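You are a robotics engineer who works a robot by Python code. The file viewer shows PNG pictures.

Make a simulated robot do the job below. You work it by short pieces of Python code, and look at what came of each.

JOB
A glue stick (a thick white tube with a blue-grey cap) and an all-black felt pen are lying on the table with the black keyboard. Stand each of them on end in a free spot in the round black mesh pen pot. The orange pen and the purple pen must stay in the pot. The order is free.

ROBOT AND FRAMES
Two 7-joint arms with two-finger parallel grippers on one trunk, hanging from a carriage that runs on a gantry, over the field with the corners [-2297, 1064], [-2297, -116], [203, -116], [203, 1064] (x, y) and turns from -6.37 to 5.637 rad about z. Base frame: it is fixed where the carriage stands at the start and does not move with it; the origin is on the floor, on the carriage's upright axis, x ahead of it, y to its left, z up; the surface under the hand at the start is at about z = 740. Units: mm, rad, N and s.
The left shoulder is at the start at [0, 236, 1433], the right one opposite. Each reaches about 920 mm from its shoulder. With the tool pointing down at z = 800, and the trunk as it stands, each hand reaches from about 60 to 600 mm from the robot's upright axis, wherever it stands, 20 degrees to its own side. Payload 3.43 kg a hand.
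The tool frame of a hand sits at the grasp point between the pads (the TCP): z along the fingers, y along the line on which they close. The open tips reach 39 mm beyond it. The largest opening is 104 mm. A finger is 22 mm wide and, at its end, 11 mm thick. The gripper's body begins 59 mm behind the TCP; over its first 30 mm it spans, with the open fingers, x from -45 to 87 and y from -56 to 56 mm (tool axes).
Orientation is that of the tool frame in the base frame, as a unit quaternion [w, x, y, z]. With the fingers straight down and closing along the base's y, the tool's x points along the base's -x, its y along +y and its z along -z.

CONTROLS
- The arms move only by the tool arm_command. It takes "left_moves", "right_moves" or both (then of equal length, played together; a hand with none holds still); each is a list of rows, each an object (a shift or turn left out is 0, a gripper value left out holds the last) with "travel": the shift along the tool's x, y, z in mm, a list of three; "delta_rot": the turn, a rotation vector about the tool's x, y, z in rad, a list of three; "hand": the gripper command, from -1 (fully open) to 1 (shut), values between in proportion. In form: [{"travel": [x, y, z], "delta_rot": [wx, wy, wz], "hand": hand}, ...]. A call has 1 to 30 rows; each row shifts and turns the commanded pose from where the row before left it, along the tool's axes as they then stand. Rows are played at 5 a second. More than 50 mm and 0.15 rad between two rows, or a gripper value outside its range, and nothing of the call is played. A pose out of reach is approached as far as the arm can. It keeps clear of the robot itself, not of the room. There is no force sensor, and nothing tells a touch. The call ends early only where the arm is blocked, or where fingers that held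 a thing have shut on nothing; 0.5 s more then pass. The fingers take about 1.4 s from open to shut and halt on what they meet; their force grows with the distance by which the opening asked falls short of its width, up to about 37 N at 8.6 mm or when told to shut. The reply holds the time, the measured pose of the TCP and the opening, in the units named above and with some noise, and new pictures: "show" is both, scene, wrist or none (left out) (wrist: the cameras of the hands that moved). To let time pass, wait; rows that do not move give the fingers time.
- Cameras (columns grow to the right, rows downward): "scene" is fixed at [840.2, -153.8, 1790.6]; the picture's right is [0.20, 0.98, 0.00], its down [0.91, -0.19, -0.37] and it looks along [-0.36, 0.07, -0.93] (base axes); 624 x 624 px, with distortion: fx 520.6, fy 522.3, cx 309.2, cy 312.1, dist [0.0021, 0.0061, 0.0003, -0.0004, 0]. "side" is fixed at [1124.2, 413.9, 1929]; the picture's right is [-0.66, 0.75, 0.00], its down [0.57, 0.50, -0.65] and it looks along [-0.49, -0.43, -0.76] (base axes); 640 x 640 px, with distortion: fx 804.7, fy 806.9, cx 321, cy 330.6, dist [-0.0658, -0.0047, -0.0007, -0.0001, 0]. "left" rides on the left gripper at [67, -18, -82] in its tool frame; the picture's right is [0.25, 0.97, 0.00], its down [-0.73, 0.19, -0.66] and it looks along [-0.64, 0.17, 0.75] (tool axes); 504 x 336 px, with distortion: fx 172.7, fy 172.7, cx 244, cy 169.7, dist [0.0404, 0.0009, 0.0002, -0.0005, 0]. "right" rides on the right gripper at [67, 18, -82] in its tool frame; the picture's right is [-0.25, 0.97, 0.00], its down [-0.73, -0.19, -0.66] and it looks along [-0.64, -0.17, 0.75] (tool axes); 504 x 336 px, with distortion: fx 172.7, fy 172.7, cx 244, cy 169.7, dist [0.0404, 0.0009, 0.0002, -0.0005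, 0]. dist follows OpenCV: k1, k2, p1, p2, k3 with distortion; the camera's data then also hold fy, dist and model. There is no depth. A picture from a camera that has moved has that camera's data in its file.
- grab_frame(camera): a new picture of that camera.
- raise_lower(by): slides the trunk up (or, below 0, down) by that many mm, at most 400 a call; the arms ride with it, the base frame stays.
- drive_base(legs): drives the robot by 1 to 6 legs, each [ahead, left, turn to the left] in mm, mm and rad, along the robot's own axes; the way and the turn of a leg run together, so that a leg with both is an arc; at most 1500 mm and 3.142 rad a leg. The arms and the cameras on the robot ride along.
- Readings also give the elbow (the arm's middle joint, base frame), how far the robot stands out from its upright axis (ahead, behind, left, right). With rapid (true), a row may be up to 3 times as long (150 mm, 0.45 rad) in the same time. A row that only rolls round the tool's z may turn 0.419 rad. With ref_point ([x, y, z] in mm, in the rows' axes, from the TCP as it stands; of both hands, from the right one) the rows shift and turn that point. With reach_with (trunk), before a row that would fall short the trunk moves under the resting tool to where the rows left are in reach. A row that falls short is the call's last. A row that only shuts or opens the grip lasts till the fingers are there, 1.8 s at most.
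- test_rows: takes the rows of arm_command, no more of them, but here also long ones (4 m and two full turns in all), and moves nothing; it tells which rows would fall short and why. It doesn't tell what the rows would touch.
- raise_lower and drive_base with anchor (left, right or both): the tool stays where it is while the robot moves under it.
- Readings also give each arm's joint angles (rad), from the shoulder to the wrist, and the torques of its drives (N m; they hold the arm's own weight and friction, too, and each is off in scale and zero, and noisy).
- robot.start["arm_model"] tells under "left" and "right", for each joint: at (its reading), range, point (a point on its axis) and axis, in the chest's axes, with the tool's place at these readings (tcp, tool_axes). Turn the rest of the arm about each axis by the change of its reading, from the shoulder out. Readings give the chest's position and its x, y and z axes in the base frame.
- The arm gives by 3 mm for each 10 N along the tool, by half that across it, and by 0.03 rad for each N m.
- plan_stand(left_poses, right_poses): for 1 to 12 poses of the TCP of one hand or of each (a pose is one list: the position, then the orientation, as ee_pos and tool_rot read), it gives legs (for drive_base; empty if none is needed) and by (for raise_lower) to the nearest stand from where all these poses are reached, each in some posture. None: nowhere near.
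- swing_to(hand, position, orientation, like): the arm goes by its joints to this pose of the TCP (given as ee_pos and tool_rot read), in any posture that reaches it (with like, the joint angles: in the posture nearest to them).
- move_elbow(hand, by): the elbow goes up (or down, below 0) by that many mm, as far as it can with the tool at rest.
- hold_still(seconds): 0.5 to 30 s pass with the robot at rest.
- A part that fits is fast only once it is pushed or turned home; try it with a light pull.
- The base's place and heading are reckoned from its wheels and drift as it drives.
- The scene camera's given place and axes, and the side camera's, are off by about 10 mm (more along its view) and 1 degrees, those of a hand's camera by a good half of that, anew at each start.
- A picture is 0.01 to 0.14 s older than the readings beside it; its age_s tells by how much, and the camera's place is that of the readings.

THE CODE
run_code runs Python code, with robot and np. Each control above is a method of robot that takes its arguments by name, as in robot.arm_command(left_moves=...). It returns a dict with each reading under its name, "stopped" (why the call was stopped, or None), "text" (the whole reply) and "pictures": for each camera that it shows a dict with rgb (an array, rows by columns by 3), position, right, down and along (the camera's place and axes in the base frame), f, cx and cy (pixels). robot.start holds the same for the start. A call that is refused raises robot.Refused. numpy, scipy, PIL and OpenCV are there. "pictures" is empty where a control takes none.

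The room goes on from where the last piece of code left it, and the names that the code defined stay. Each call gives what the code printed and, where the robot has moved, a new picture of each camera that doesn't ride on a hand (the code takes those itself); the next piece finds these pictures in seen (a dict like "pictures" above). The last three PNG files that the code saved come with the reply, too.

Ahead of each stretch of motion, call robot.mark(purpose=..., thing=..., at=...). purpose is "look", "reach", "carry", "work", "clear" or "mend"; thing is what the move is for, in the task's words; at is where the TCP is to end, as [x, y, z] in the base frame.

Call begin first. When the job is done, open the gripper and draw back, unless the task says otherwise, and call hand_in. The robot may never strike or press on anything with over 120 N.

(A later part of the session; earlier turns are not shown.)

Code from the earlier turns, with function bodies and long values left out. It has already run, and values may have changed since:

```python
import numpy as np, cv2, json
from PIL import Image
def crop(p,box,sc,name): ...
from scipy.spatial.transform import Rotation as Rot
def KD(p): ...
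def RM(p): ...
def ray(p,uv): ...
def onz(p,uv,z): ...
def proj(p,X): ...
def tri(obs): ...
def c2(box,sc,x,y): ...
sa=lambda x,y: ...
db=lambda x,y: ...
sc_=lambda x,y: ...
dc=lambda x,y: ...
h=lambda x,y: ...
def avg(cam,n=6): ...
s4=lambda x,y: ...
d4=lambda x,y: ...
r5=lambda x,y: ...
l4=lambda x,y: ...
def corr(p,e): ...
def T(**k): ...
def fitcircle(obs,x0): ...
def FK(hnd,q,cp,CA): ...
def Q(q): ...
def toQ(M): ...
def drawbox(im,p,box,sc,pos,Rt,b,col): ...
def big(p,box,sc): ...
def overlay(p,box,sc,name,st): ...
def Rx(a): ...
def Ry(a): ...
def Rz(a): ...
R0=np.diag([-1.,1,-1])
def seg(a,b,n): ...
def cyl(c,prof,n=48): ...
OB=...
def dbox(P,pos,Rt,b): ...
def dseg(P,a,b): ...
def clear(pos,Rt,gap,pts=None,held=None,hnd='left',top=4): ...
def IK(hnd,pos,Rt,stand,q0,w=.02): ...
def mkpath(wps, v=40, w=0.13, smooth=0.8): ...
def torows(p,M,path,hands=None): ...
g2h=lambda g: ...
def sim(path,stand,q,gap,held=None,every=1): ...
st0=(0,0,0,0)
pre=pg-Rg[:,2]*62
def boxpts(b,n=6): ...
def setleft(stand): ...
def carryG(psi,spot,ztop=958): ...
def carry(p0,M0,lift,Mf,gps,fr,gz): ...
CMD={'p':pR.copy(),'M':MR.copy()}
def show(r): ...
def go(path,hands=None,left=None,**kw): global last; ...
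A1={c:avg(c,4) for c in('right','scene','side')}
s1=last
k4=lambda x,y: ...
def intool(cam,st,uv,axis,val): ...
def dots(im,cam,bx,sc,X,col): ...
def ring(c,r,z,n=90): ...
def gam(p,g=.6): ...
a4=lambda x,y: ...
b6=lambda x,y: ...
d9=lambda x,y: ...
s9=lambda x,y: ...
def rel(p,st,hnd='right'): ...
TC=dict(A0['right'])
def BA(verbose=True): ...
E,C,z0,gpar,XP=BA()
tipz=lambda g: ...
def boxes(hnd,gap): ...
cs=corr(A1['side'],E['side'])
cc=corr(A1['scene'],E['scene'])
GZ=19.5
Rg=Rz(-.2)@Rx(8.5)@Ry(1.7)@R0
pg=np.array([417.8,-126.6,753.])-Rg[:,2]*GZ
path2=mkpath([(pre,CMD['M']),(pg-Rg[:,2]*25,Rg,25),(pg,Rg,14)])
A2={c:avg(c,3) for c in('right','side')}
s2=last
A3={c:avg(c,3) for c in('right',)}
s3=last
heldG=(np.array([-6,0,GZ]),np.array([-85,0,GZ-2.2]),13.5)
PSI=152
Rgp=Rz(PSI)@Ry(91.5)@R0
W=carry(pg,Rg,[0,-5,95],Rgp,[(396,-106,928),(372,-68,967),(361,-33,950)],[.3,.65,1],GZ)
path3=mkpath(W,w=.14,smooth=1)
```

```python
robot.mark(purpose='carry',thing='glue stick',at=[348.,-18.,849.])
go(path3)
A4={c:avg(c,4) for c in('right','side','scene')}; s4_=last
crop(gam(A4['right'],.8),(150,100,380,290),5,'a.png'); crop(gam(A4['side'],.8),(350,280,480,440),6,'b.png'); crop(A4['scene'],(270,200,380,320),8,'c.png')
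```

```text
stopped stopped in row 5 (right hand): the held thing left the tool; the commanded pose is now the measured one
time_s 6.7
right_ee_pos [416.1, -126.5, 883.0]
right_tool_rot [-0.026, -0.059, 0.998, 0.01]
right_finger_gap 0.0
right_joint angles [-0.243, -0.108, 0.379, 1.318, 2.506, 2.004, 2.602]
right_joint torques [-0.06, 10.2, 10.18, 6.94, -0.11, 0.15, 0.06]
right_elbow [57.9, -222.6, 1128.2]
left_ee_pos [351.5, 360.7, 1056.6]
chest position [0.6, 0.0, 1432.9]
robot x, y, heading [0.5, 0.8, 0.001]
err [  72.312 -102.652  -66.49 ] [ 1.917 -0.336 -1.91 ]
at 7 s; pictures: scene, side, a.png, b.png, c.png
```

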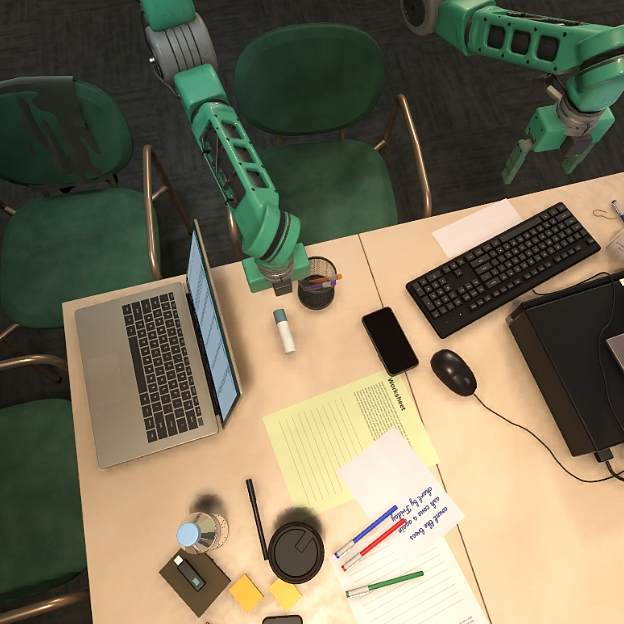

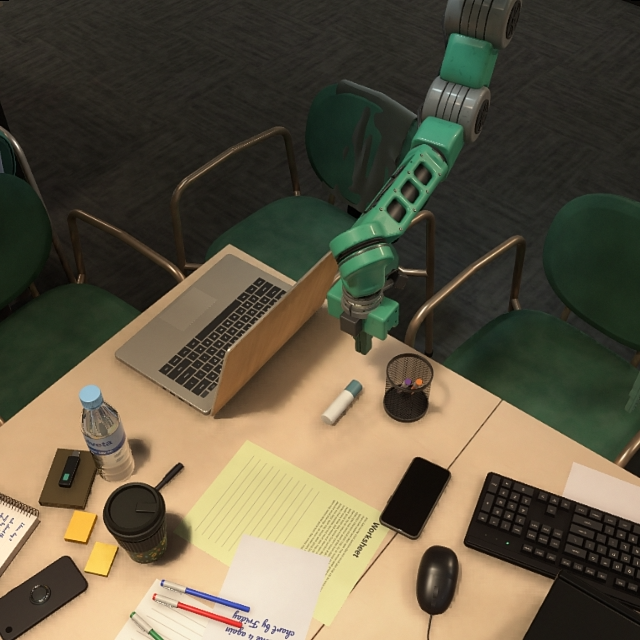

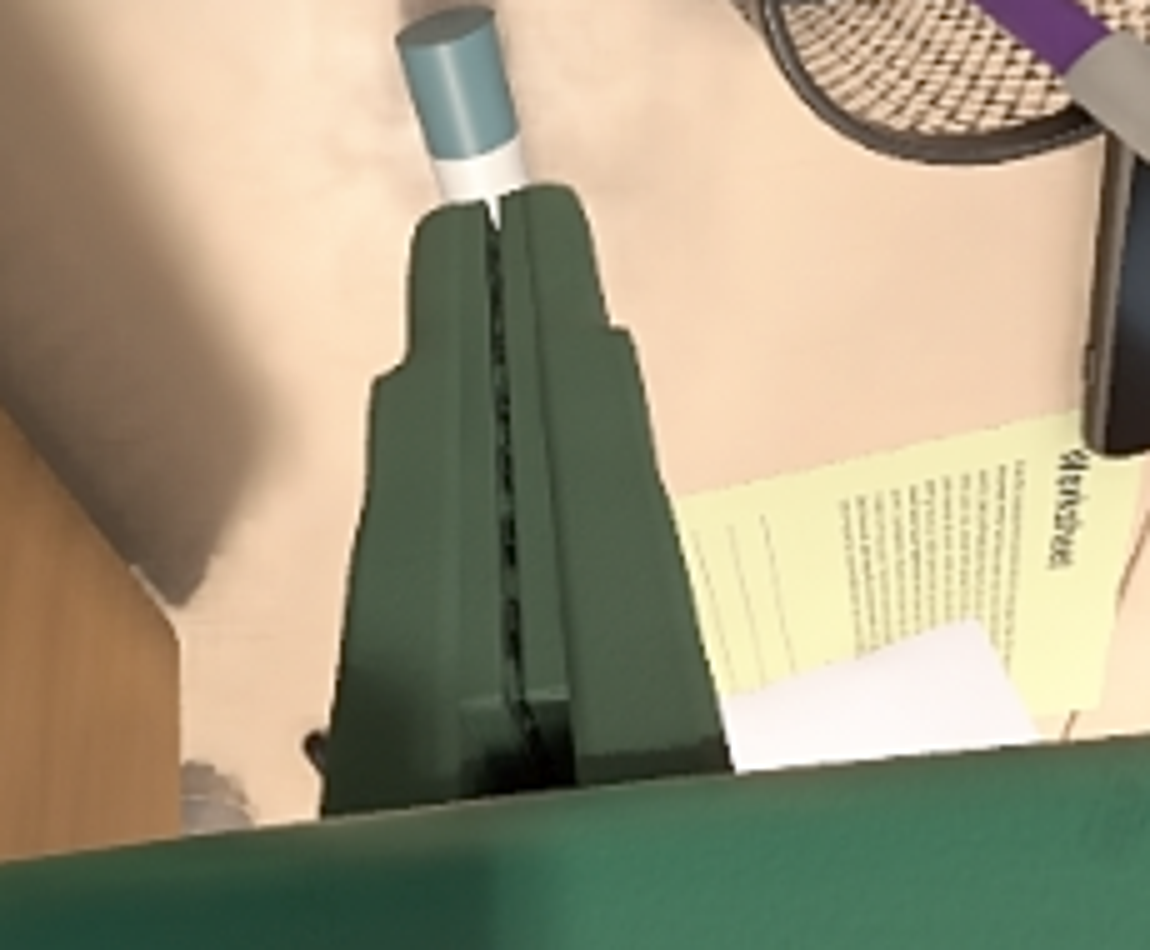

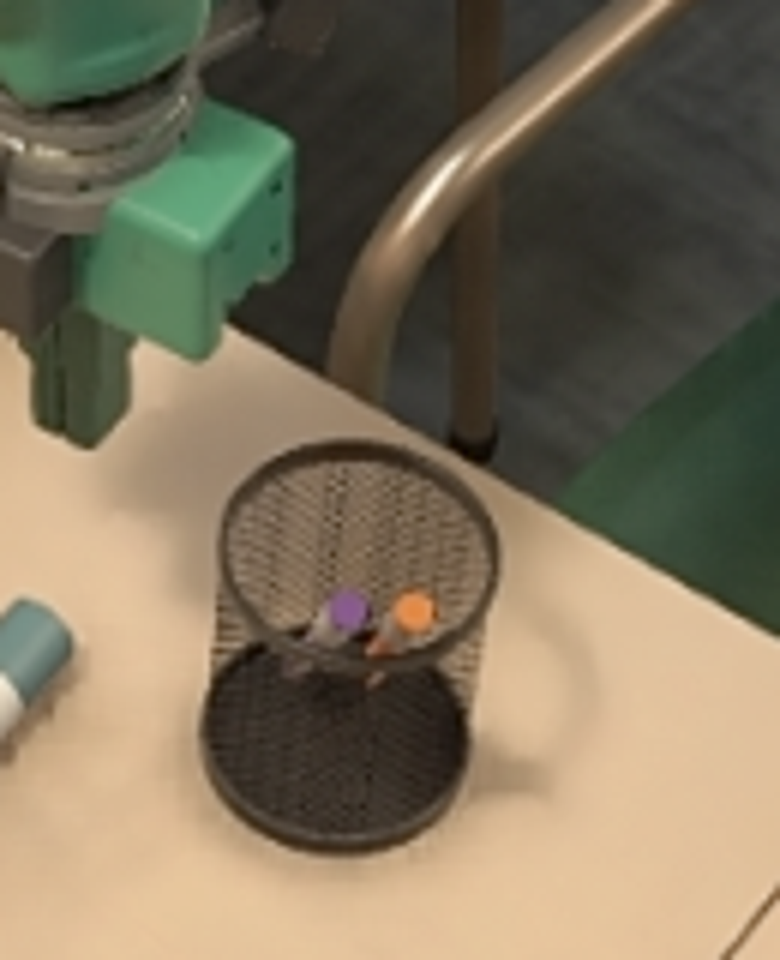

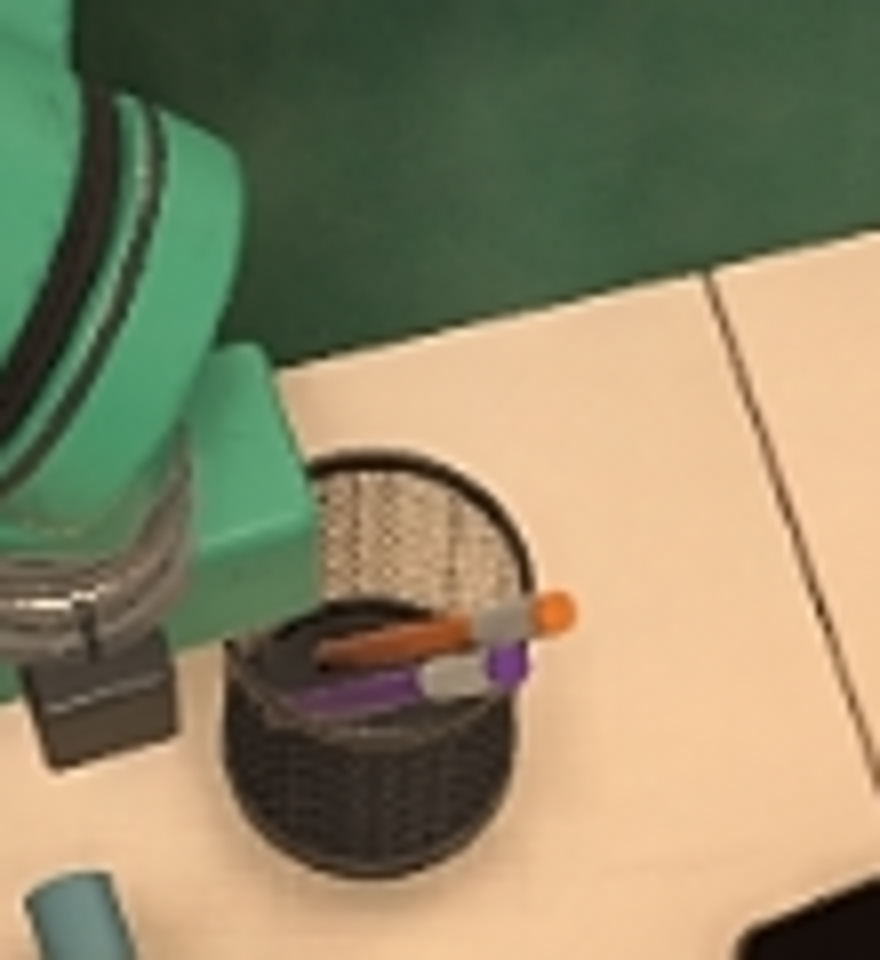

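```python
CMD['p']=np.array(last['right_ee_pos']); CMD['M']=Q(last['right_tool_rot'])
tc=corr(TC,E['right'])
def padlines(im,cam,bx,sc,gap,pos=np.zeros(3),M=np.eye(3)):
    t=tipz(gap)
    for sy in(-1,1):
        y=sy*gap/2
        X=np.vstack([seg((10.5,y,t-40),(10.5,y,t),21),seg((10.5,y,t),(-10.5,y,t),11),seg((-10.5,y,t),(-10.5,y,t-40),21)])
        dots(im,cam,bx,sc,pos+X@M.T,(255,255,0))
def ringax(c,a,r,n=36):
    a=np.array(a,float);a/=np.linalg.norm(a); u=np.cross(a,[.1,.3,1]);u/=np.linalg.norm(u);v=np.cross(a,u); th=np.linspace(0,2*np.pi,n)
    return np.array(c)+r*(np.outer(np.cos(th),u)+np.outer(np.sin(th),v))
M3=Q(s3['right_tool_rot']); p3=(np.array(s3['right_ee_pos'])+s2['right_ee_pos'])/2
ca=M3.T@(XP['glue cap']-p3); wb=M3.T@(XP['glue white end']-p3); print(ca,wb)
bx=(210,120,300,245)
ims=[]
for A,g in((A2,31.8),(A3,25.2)):
    im=big(gam(A['right'],.6),bx,8); padlines(im,tc,bx,8,g); dots(im,tc,bx,8,ringax(ca,wb-ca,12.5),(255,0,0)); dots(im,tc,bx,8,ringax(wb,wb-ca,12),(255,0,0)); ims.append(im)
Image.fromarray(np.hstack(ims)).save('a.png')
cs=corr(A2['side'],E['side']); bx=(315,365,385,430); im=big(gam(cs,.7),bx,12); padlines(im,cs,bx,12,31.8,p3,M3)
dots(im,cs,bx,12,ringax(XP['glue cap'],(1,0,0),12.5),(255,0,0)); dots(im,cs,bx,12,ringax(XP['glue white end'],(1,0,0),12),(255,0,0)); Image.fromarray(im).save('b.png')
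bx=(200,90,300,190); im=big(gam(A4['right'],.6),bx,8); padlines(im,tc,bx,8,0); Image.fromarray(im).save('c.png')
print(s3['text'])
```

```text
[ 3.756  0.279 18.912] [-93.156  -0.222  17.951]
time_s: 5.3
left_ee_pos: [351.2, 360.5, 1056.5]
left_tool_rot: [0.0, 0.0, 1.0, 0.0]
left_finger_gap: 103.9
left_joint angles: [0.34, -0.293, 0.492, 1.862, 1.847, 2.861, 1.506]
left_joint torques: [1.7, 8.83, 15.34, 7.63, 0.21, 0.38, -0.04]
left_elbow: [22.6, 242.8, 1131.7]
right_ee_pos: [419.2, -129.0, 771.8]
right_tool_rot: [-0.013, -0.002, 0.997, 0.073]
right_finger_gap: 25.2
right_joint angles: [-0.175, 0.044, 0.173, 1.079, 2.843, 1.545, 2.819]
right_joint torques: [-0.12, 11.34, 9.55, 6.25, 0.12, 0.19, 0.13]
right_elbow: [78.0, -223.1, 1117.1]
right joints allow a turn about the tool's z of: [0.175, -5.76]
trunk travel left (down, up): [-447.0, 193.0]
robot x, y, heading: [0.5, 0.8, 0.001]
stands out: [479.0, 123.0, 426.0, 318.0]
chest position: [0.4, -0.2, 1432.9]
chest axes: [[1.0, 0.0, 0.0], [0.0, 1.0, 0.0], [0.0, 0.0, 1.0]]
at 7 s; pictures: a.png, b.png, c.png
```

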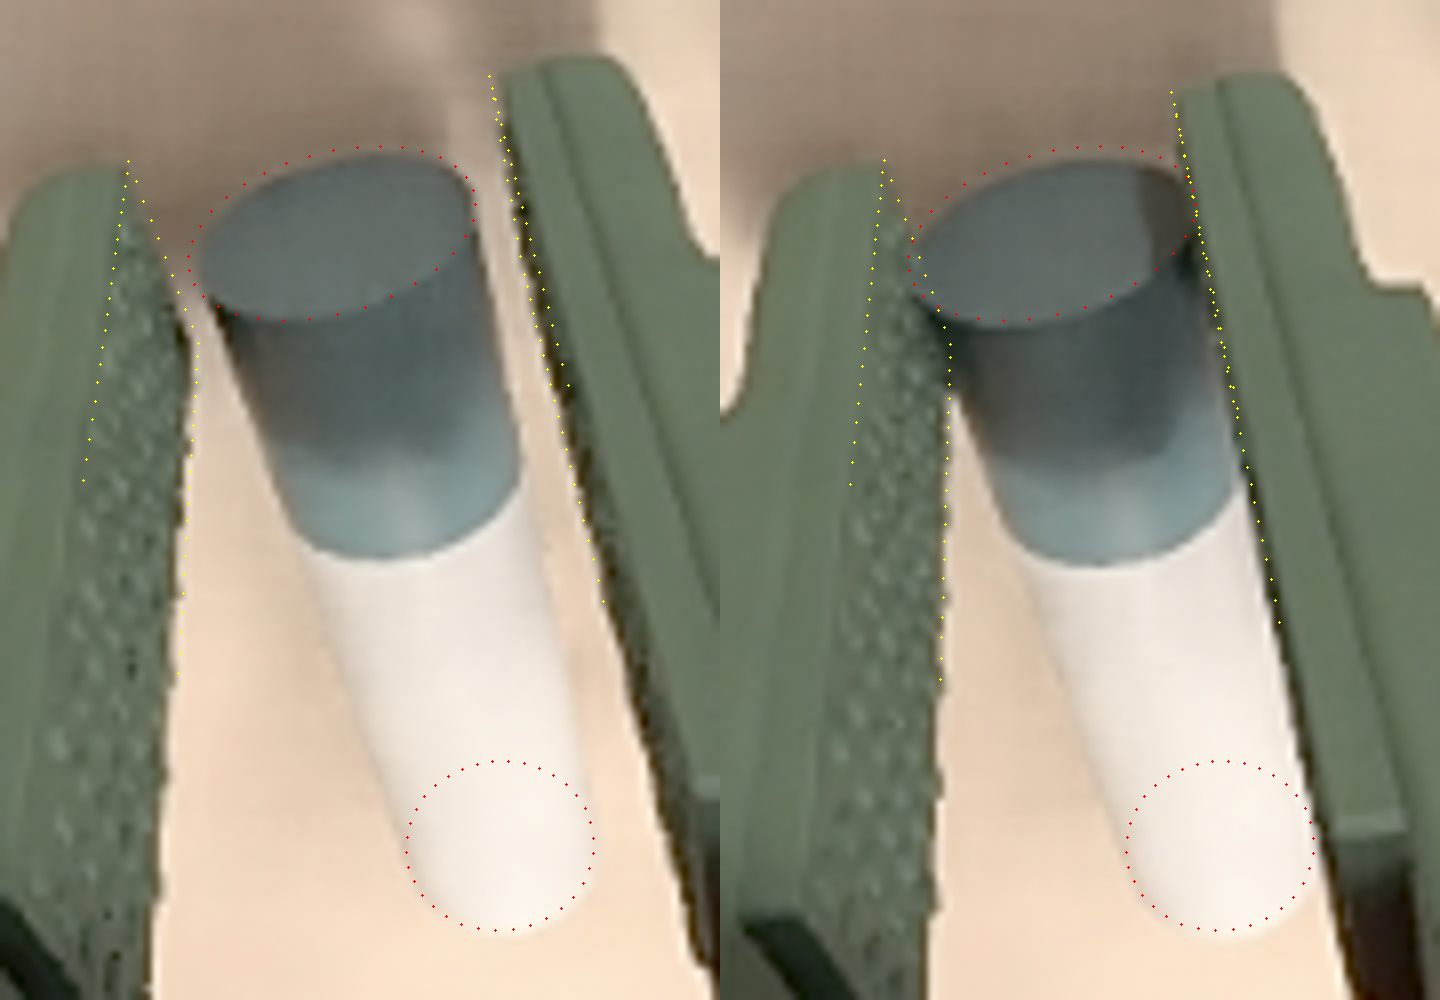

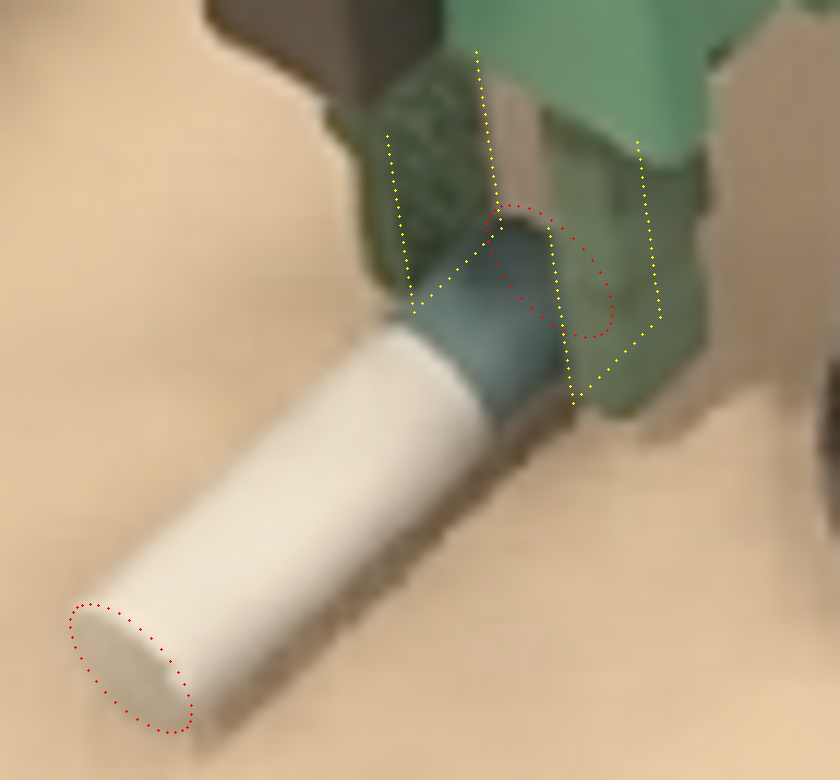

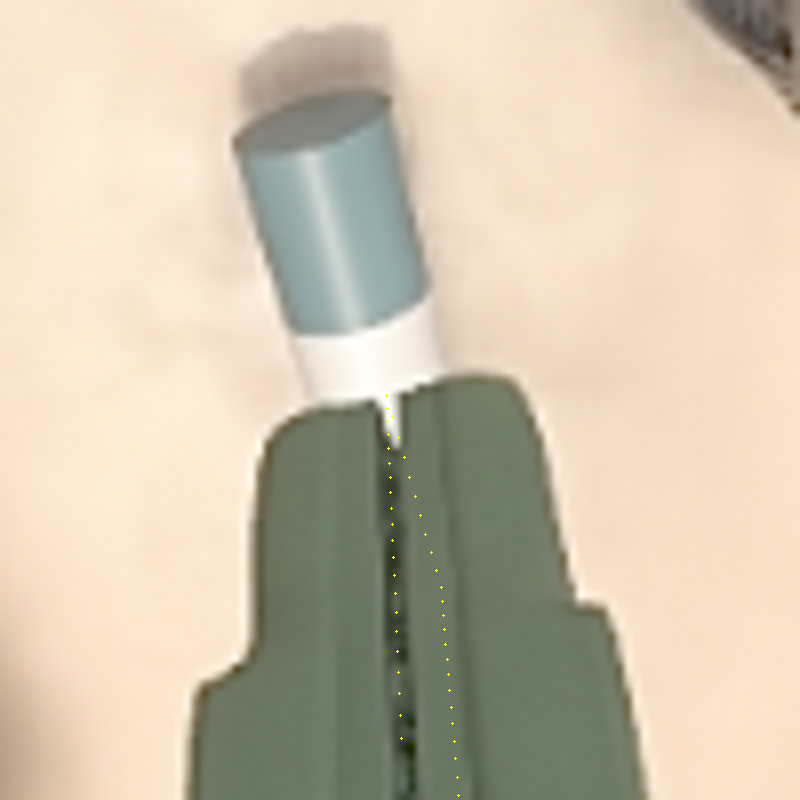

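```python
crop(A4['scene'],(260,295,320,365),12,'a.png'); crop(gam(A4['side'],.8),(310,370,380,435),12,'b.png')
```

```text
at 7 s; pictures: a.png, b.png
```

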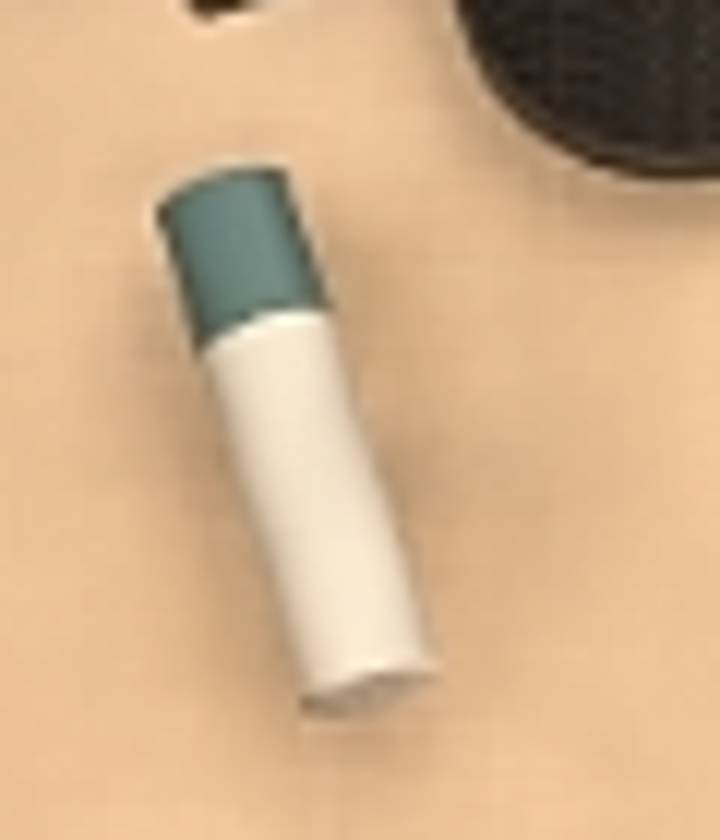

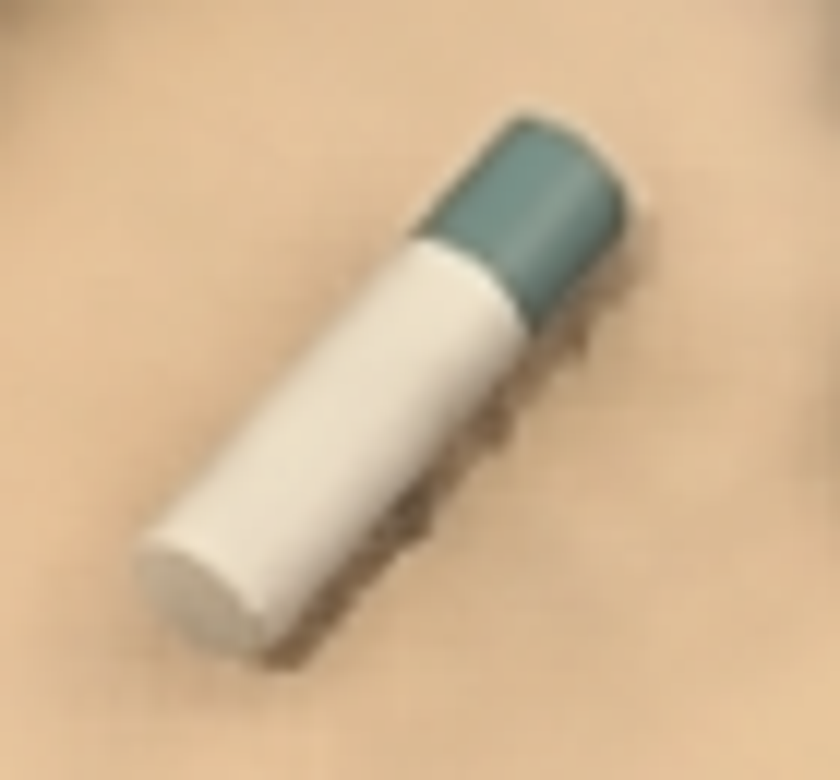

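```python
r4=corr(A4['right'],E['right'])
gc=tri([(C['scene'],c2((260,295),12,221,190)),(C['side'],c2((310,370),12,568,170)),(r4,c2((200,90),8,312,121))]); gw=tri([(C['scene'],c2((260,295),12,368,690)),(C['side'],c2((310,370),12,202,600))])
print(gc,gw)
gc=onz(r4,c2((200,90),8,312,121),753.3); gw=(onz(C['scene'],c2((260,295),12,368,690),753)+onz(C['side'],c2((310,370),12,202,600),753))/2; print(gc,gw,onz(C['scene'],c2((260,295),12,221,190),753.3),onz(C['scene'],c2((260,295),12,265,336),753.3))
ax=(gw-gc)/np.linalg.norm(gw-gc); yaw=np.degrees(np.arctan2(ax[1],ax[0])); print(yaw,np.linalg.norm(gw-gc))
for ro in(0,2,4):
    M=Rz(yaw)@Rx(ro)@R0; p_=gc+ax*14-M[:,2]*15.5
    qq,e,pts=IK('right',p_,M,st0,np.array(s1['right_joint angles'])); print(ro,qq,round(e,1),clear(p_,M,34,pts,None,'right',3))
```

```text
(array([ 413.641, -135.896,  754.674]), [0.7, 0.6, 1.2]) (array([ 508.849, -126.582,  750.067]), [0.1, 0.1])
[ 414.386 -137.164  753.3  ] [ 510.078 -125.962  753.   ] [ 412.675 -135.252  753.3  ] [ 441.756 -132.521  753.3  ]
6.6766871441993985 96.34632750065755
0 [-0.23   0.078  0.169  1.043  2.692  1.535  2.806] 0.0 [(-0.9, 'pot', 'body'), (35.3, 'purple', 'body'), (47.0, 'lid', 'wrist')]
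2 [-0.212  0.075  0.169  1.046  2.73   1.531  2.779] 0.0 [(1.8, 'pot', 'body'), (38.4, 'purple', 'body'), (38.9, 'lid', 'wrist')]
4 [-0.194  0.073  0.169  1.048  2.767  1.528  2.751] 0.0 [(4.5, 'pot', 'body'), (30.9, 'lid', 'wrist'), (41.6, 'purple', 'body')]
at 7 s; pictures: none, as the robot has not moved
```

```python
def go(path,hands=None,left=None,**kw):
    global last
    rows=torows(CMD['p'],CMD['M'],path,hands)
    if left is not None: kw['left_moves']=left
    last=robot.arm_command(right_moves=rows,**kw); CMD['p'],CMD['M']=path[-1][0].copy(),path[-1][1].copy(); show(last)
    print('err',np.array(last['right_ee_pos'])-CMD['p'],Rot.from_matrix(Q(last['right_tool_rot'])@CMD['M'].T).as_rotvec())
    if last['stopped']: CMD['p']=np.array(last['right_ee_pos']); CMD['M']=Q(last['right_tool_rot'])
    return last
gc=np.array([413.5,-136,753.3]); gw=np.array([509.8,-126,753.2]); ax=(gw-gc)/np.linalg.norm(gw-gc)
GZ=16.5; Rg=Rz(5.9)@Rx(4)@R0; pg=gc+ax*14-Rg[:,2]*GZ
robot.mark(purpose='mend',thing='glue stick',at=[float(x) for x in pg])
go(mkpath([(CMD['p'],CMD['M']),(pg-Rg[:,2]*32,Rg,25)]),{0:g2h(35)})
A5={c:avg(c,3) for c in('right','side')}; s5=last
def glueview(A,st,gc,gw,bx=(200,90,310,230),sc=7):
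    M=Q(st['right_tool_rot']); p=np.array(st['right_ee_pos']); ca=M.T@(gc-p); wb=M.T@(gw-p); print(ca,wb)
    im=big(gam(A['right'],.6),bx,sc); padlines(im,tc,bx,sc,st['right_finger_gap']); dots(im,tc,bx,sc,ringax(ca,wb-ca,12.1),(255,0,0)); dots(im,tc,bx,sc,ringax(wb,wb-ca,11.8),(255,0,0)); return im
Image.fromarray(glueview(A5,s5,gc,gw)).save('a.png')
```

```text
stopped None
time_s 8.4
right_ee_pos [427.1, -138.7, 800.4]
right_tool_rot [-0.002, -0.052, 0.998, 0.036]
right_finger_gap 34.7
right_joint angles [-0.188, 0.0, 0.227, 1.155, 2.721, 1.644, 2.719]
right_joint torques [0.09, 10.87, 9.64, 6.5, 0.09, 0.0, 0.22]
right_elbow [72.2, -222.1, 1122.8]
left_ee_pos [351.1, 360.4, 1056.5]
chest position [0.3, -0.3, 1432.9]
robot x, y, heading [0.5, 0.8, 0.001]
err [-0.673 -0.781 -1.267] [0.002 0.    0.001]
[13.234  0.694 47.276] [-83.584   0.625  47.347]
at 8 s; pictures: scene, side, a.png
```

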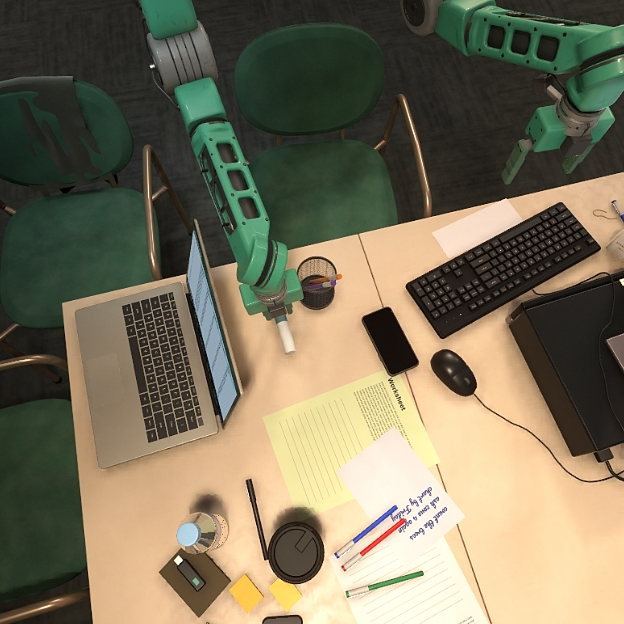

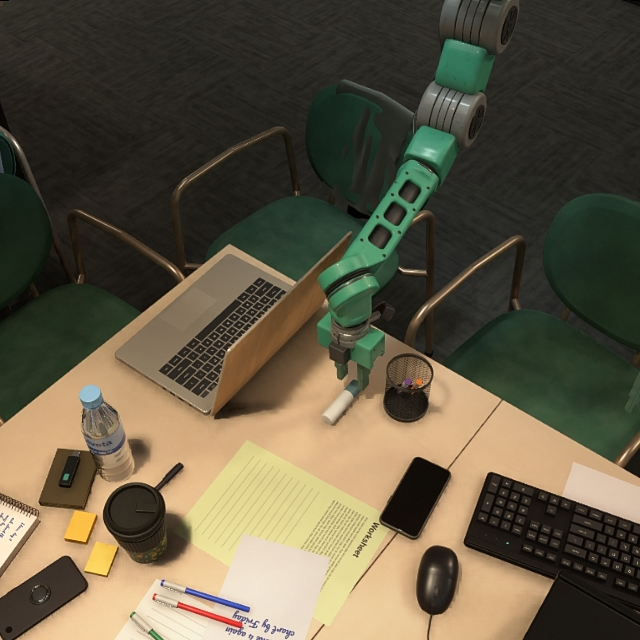

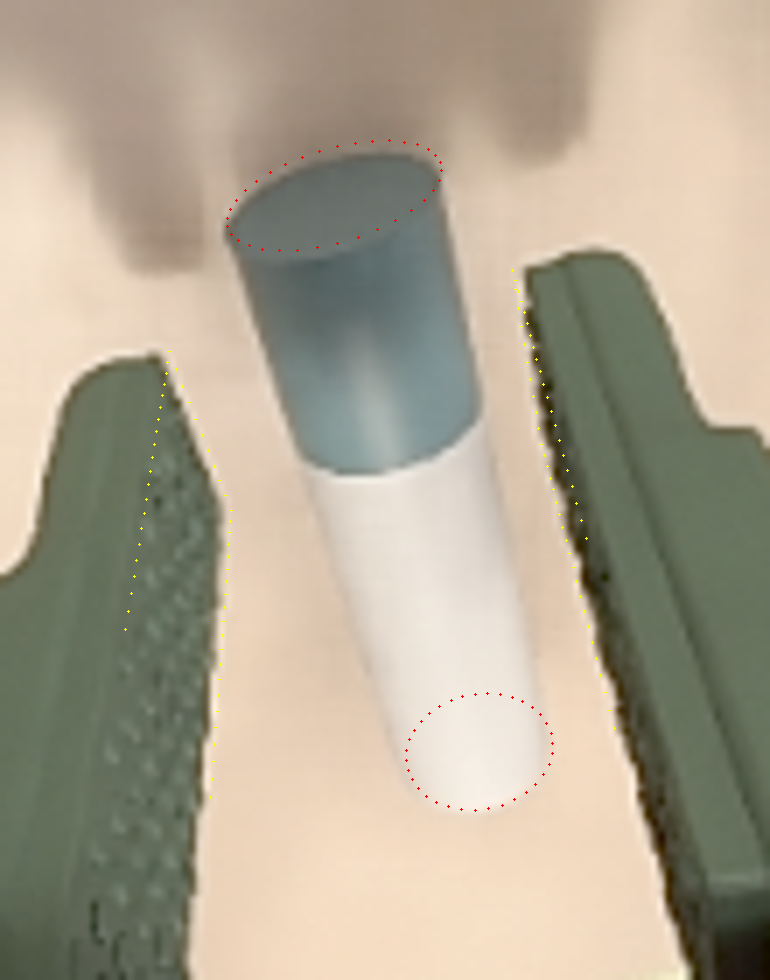

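```python
CMD['p']=CMD['p']+[-.7,-.7,-1.0]
gc=gc+[1.2,-.3,0]; gw=gw+[1,-1,0]; Rg=Rz(5.6)@Rx(4)@R0; pg=gc+ax*14-Rg[:,2]*GZ
pth=mkpath([(CMD['p'],CMD['M']),(pg,Rg,14)]); n=len(pth)
go(pth+[(pg,Rg)]*3,{n:1})
A6={c:avg(c,3) for c in('right','side')}; s6=last
Image.fromarray(glueview(A6,s6,gc,gw,(200,105,310,245))).save('a.png')
```

```text
stopped None
time_s 11.3
right_ee_pos [428.3, -135.7, 769.8]
right_tool_rot [-0.002, -0.047, 0.998, 0.035]
right_finger_gap 24.1
right_joint angles [-0.194, 0.075, 0.166, 1.049, 2.77, 1.525, 2.775]
right_joint torques [-0.13, 11.97, 9.63, 6.54, 0.02, 0.1, 0.17]
right_elbow [84.0, -220.1, 1123.7]
left_ee_pos [351.2, 360.5, 1056.5]
chest position [0.4, -0.2, 1432.9]
robot x, y, heading [0.5, 0.8, 0.001]
err [-0.437  0.299  0.055] [ 0.     0.001 -0.004]
[13.585 -0.478 16.517] [-82.964  -0.255  16.565]
at 11 s; pictures: scene, side, a.png
```

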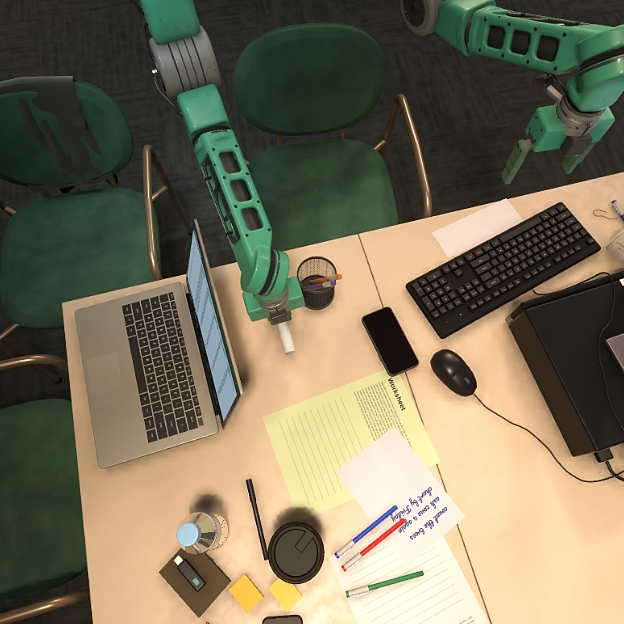

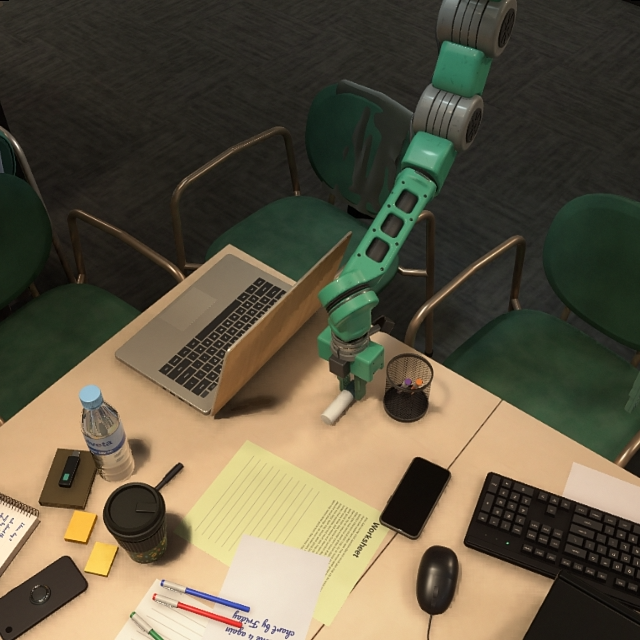

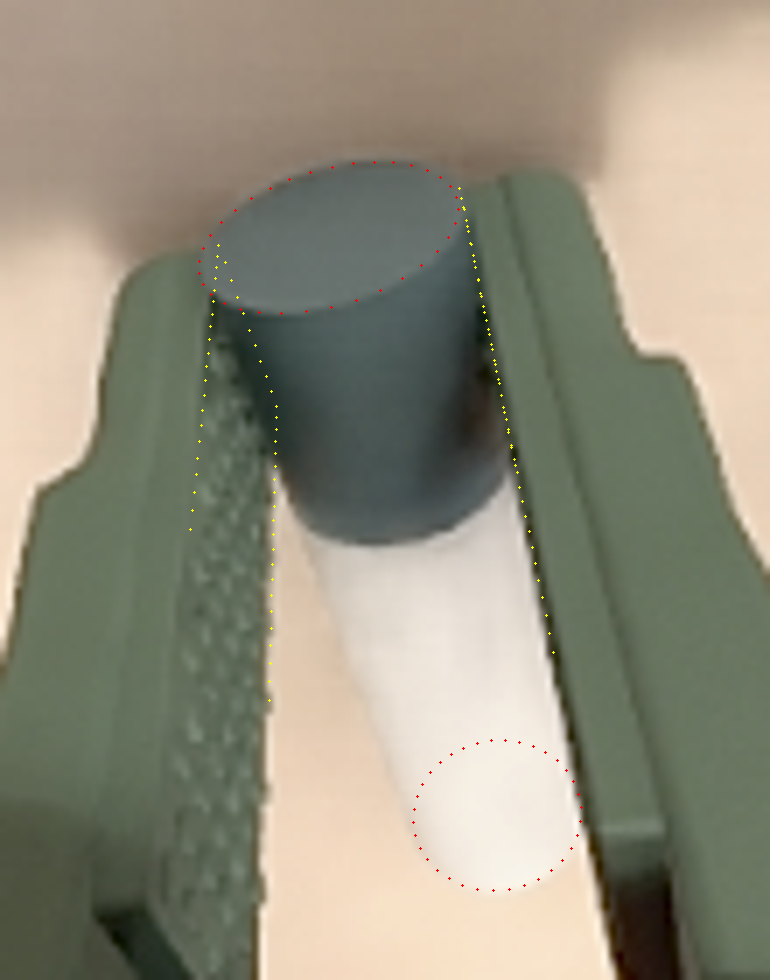

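```python
robot.mark(purpose='carry',thing='glue stick',at=[351.,-19.,850.])
go([(pg+[0,0,z],Rg) for z in(4,13,27,42,50)])
A7={c:avg(c,3) for c in('right','side')}; s7=last
ca=np.array([13.6,-.4,16.5]); wb=np.array([-83,-.3,16.5])
def heldview(A,st,ca,wb,bx=(200,105,310,245),sc=7,r=(12.1,11.8)):
    im=big(gam(A['right'],.6),bx,sc); dots(im,tc,bx,sc,ringax(ca,wb-ca,r[0]),(255,0,0)); dots(im,tc,bx,sc,ringax(wb,wb-ca,r[1]),(255,0,0)); return im
Image.fromarray(heldview(A7,s7,ca,wb)).save('a.png')
```

```text
stopped None
time_s 12.8
right_ee_pos [427.4, -135.9, 819.6]
right_tool_rot [-0.002, -0.047, 0.998, 0.035]
right_finger_gap 24.1
right_joint angles [-0.195, -0.023, 0.257, 1.196, 2.691, 1.709, 2.71]
right_joint torques [0.07, 11.14, 9.77, 6.58, 0.08, 0.02, 0.14]
right_elbow [69.5, -222.8, 1125.0]
left_ee_pos [351.2, 360.5, 1056.5]
chest position [0.4, -0.2, 1432.9]
robot x, y, heading [0.5, 0.8, 0.001]
err [-1.337  0.099 -0.145] [ 0.     0.001 -0.004]
at 13 s; pictures: scene, side, a.png
```

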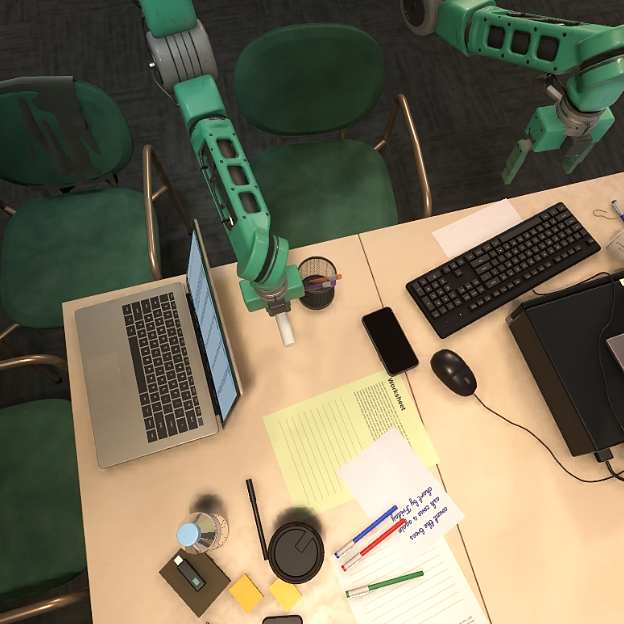

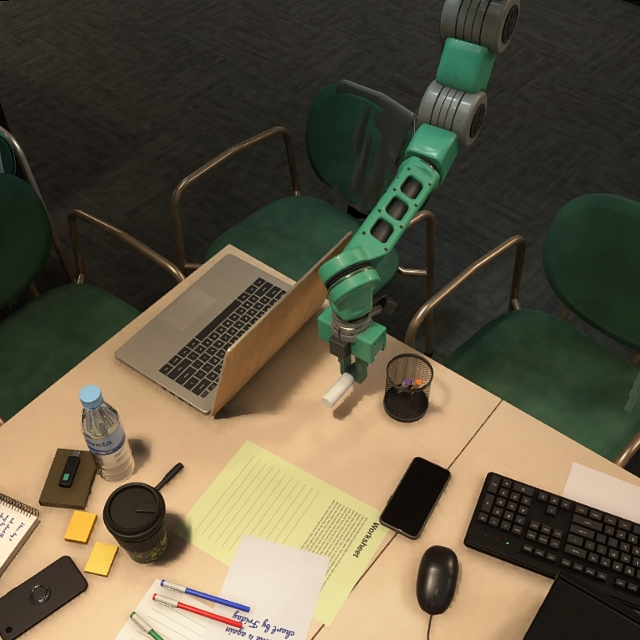

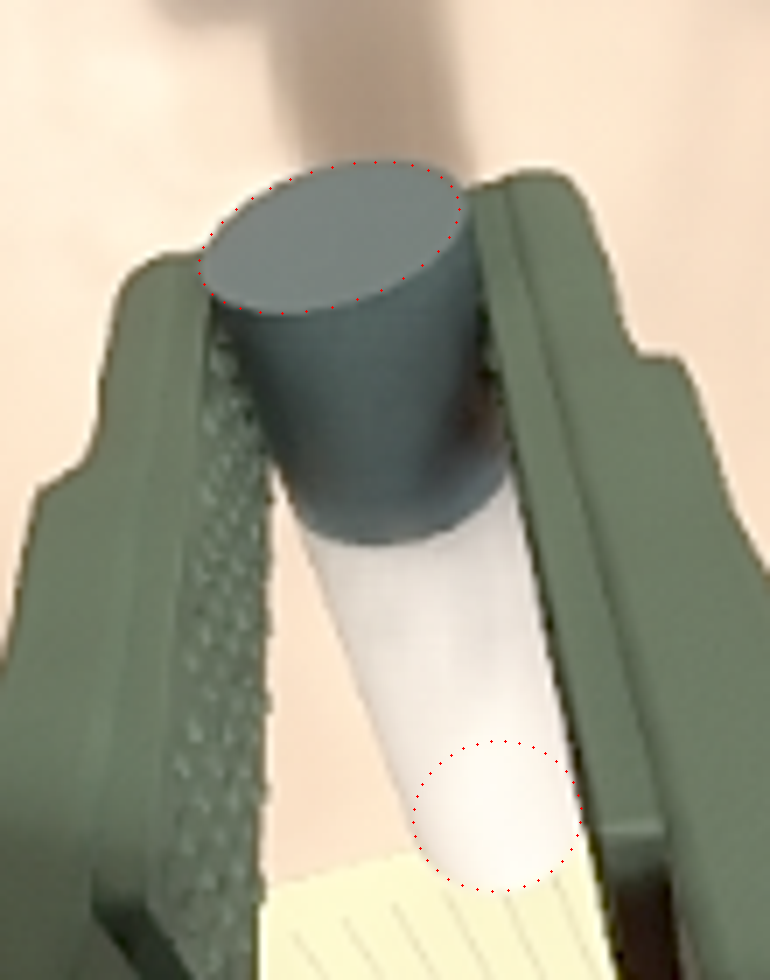

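```python
heldG=(np.array([4,0,GZ]),np.array([-75,0,GZ]),13.5)
def simmin(path,stand,q,gap,held=None):
    best={};em=0
    for i,(p,M) in enumerate(path):
        q,e,pts=IK('right',p,M,stand,q); em=max(em,e)
        for d,on,n in clear(p,M,gap,pts,held,'right',20):
            if on not in best or d<best[on][0]: best[on]=(d,on,n,i)
    return round(em,1),sorted(best.values())[:5],q
PSI=150; Rgp=Rz(PSI)@Ry(90)@R0
W=carry(CMD['p'],Rg,[-2,0,50],Rgp,[(400,-108,924),(372,-68,958),(362,-31,936)],[.3,.65,1],GZ)
path3=mkpath(W,w=.14,smooth=1); em,cl,_=simmin(path3,st0,np.array(last['right_joint angles']),24,heldG); print(len(path3),em,cl)
t=robot.test_rows(right_moves=torows(CMD['p'],CMD['M'],path3+[(path3[-1][0]+[3,4,-87],Rgp)]))['text']; print(t)
if cl[0][0]>10 and t.startswith('every'):
    go(path3)
    A8={c:avg(c,4) for c in('right','side','scene')}; s8=last
    crop(gam(A8['right'],.8),(170,110,340,270),6,'a.png'); crop(gam(A8['side'],.8),(360,280,480,430),7,'b.png'); crop(A8['scene'],(275,205,375,320),8,'c.png')
```

```text
24 0.0 [(14.5, 'pot', 'held', 23), (15.5, 'purple', 'held', 12), (18.7, 'orange', 'held', 15), (44.6, 'lid', 'body', 1), (76.6, 'Larm', 'wrist', 15)]
every row is in reach
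stopped None
time_s 18.1
right_ee_pos [346.9, -21.8, 936.6]
right_tool_rot [0.184, 0.682, -0.182, 0.684]
right_finger_gap 24.1
right_joint angles [-1.105, -0.278, 0.555, 0.843, 0.937, 1.986, 1.365]
right_joint torques [-0.27, 8.16, 8.99, 5.6, -1.59, -0.22, 0.15]
right_elbow [17.4, -204.9, 1132.4]
left_ee_pos [351.2, 360.6, 1056.5]
chest position [0.4, -0.1, 1432.9]
robot x, y, heading [0.5, 0.8, 0.001]
err [-0.811  0.95   0.6  ] [-0.003 -0.002  0.   ]
at 18 s; pictures: scene, side, a.png, b.png, c.png
```

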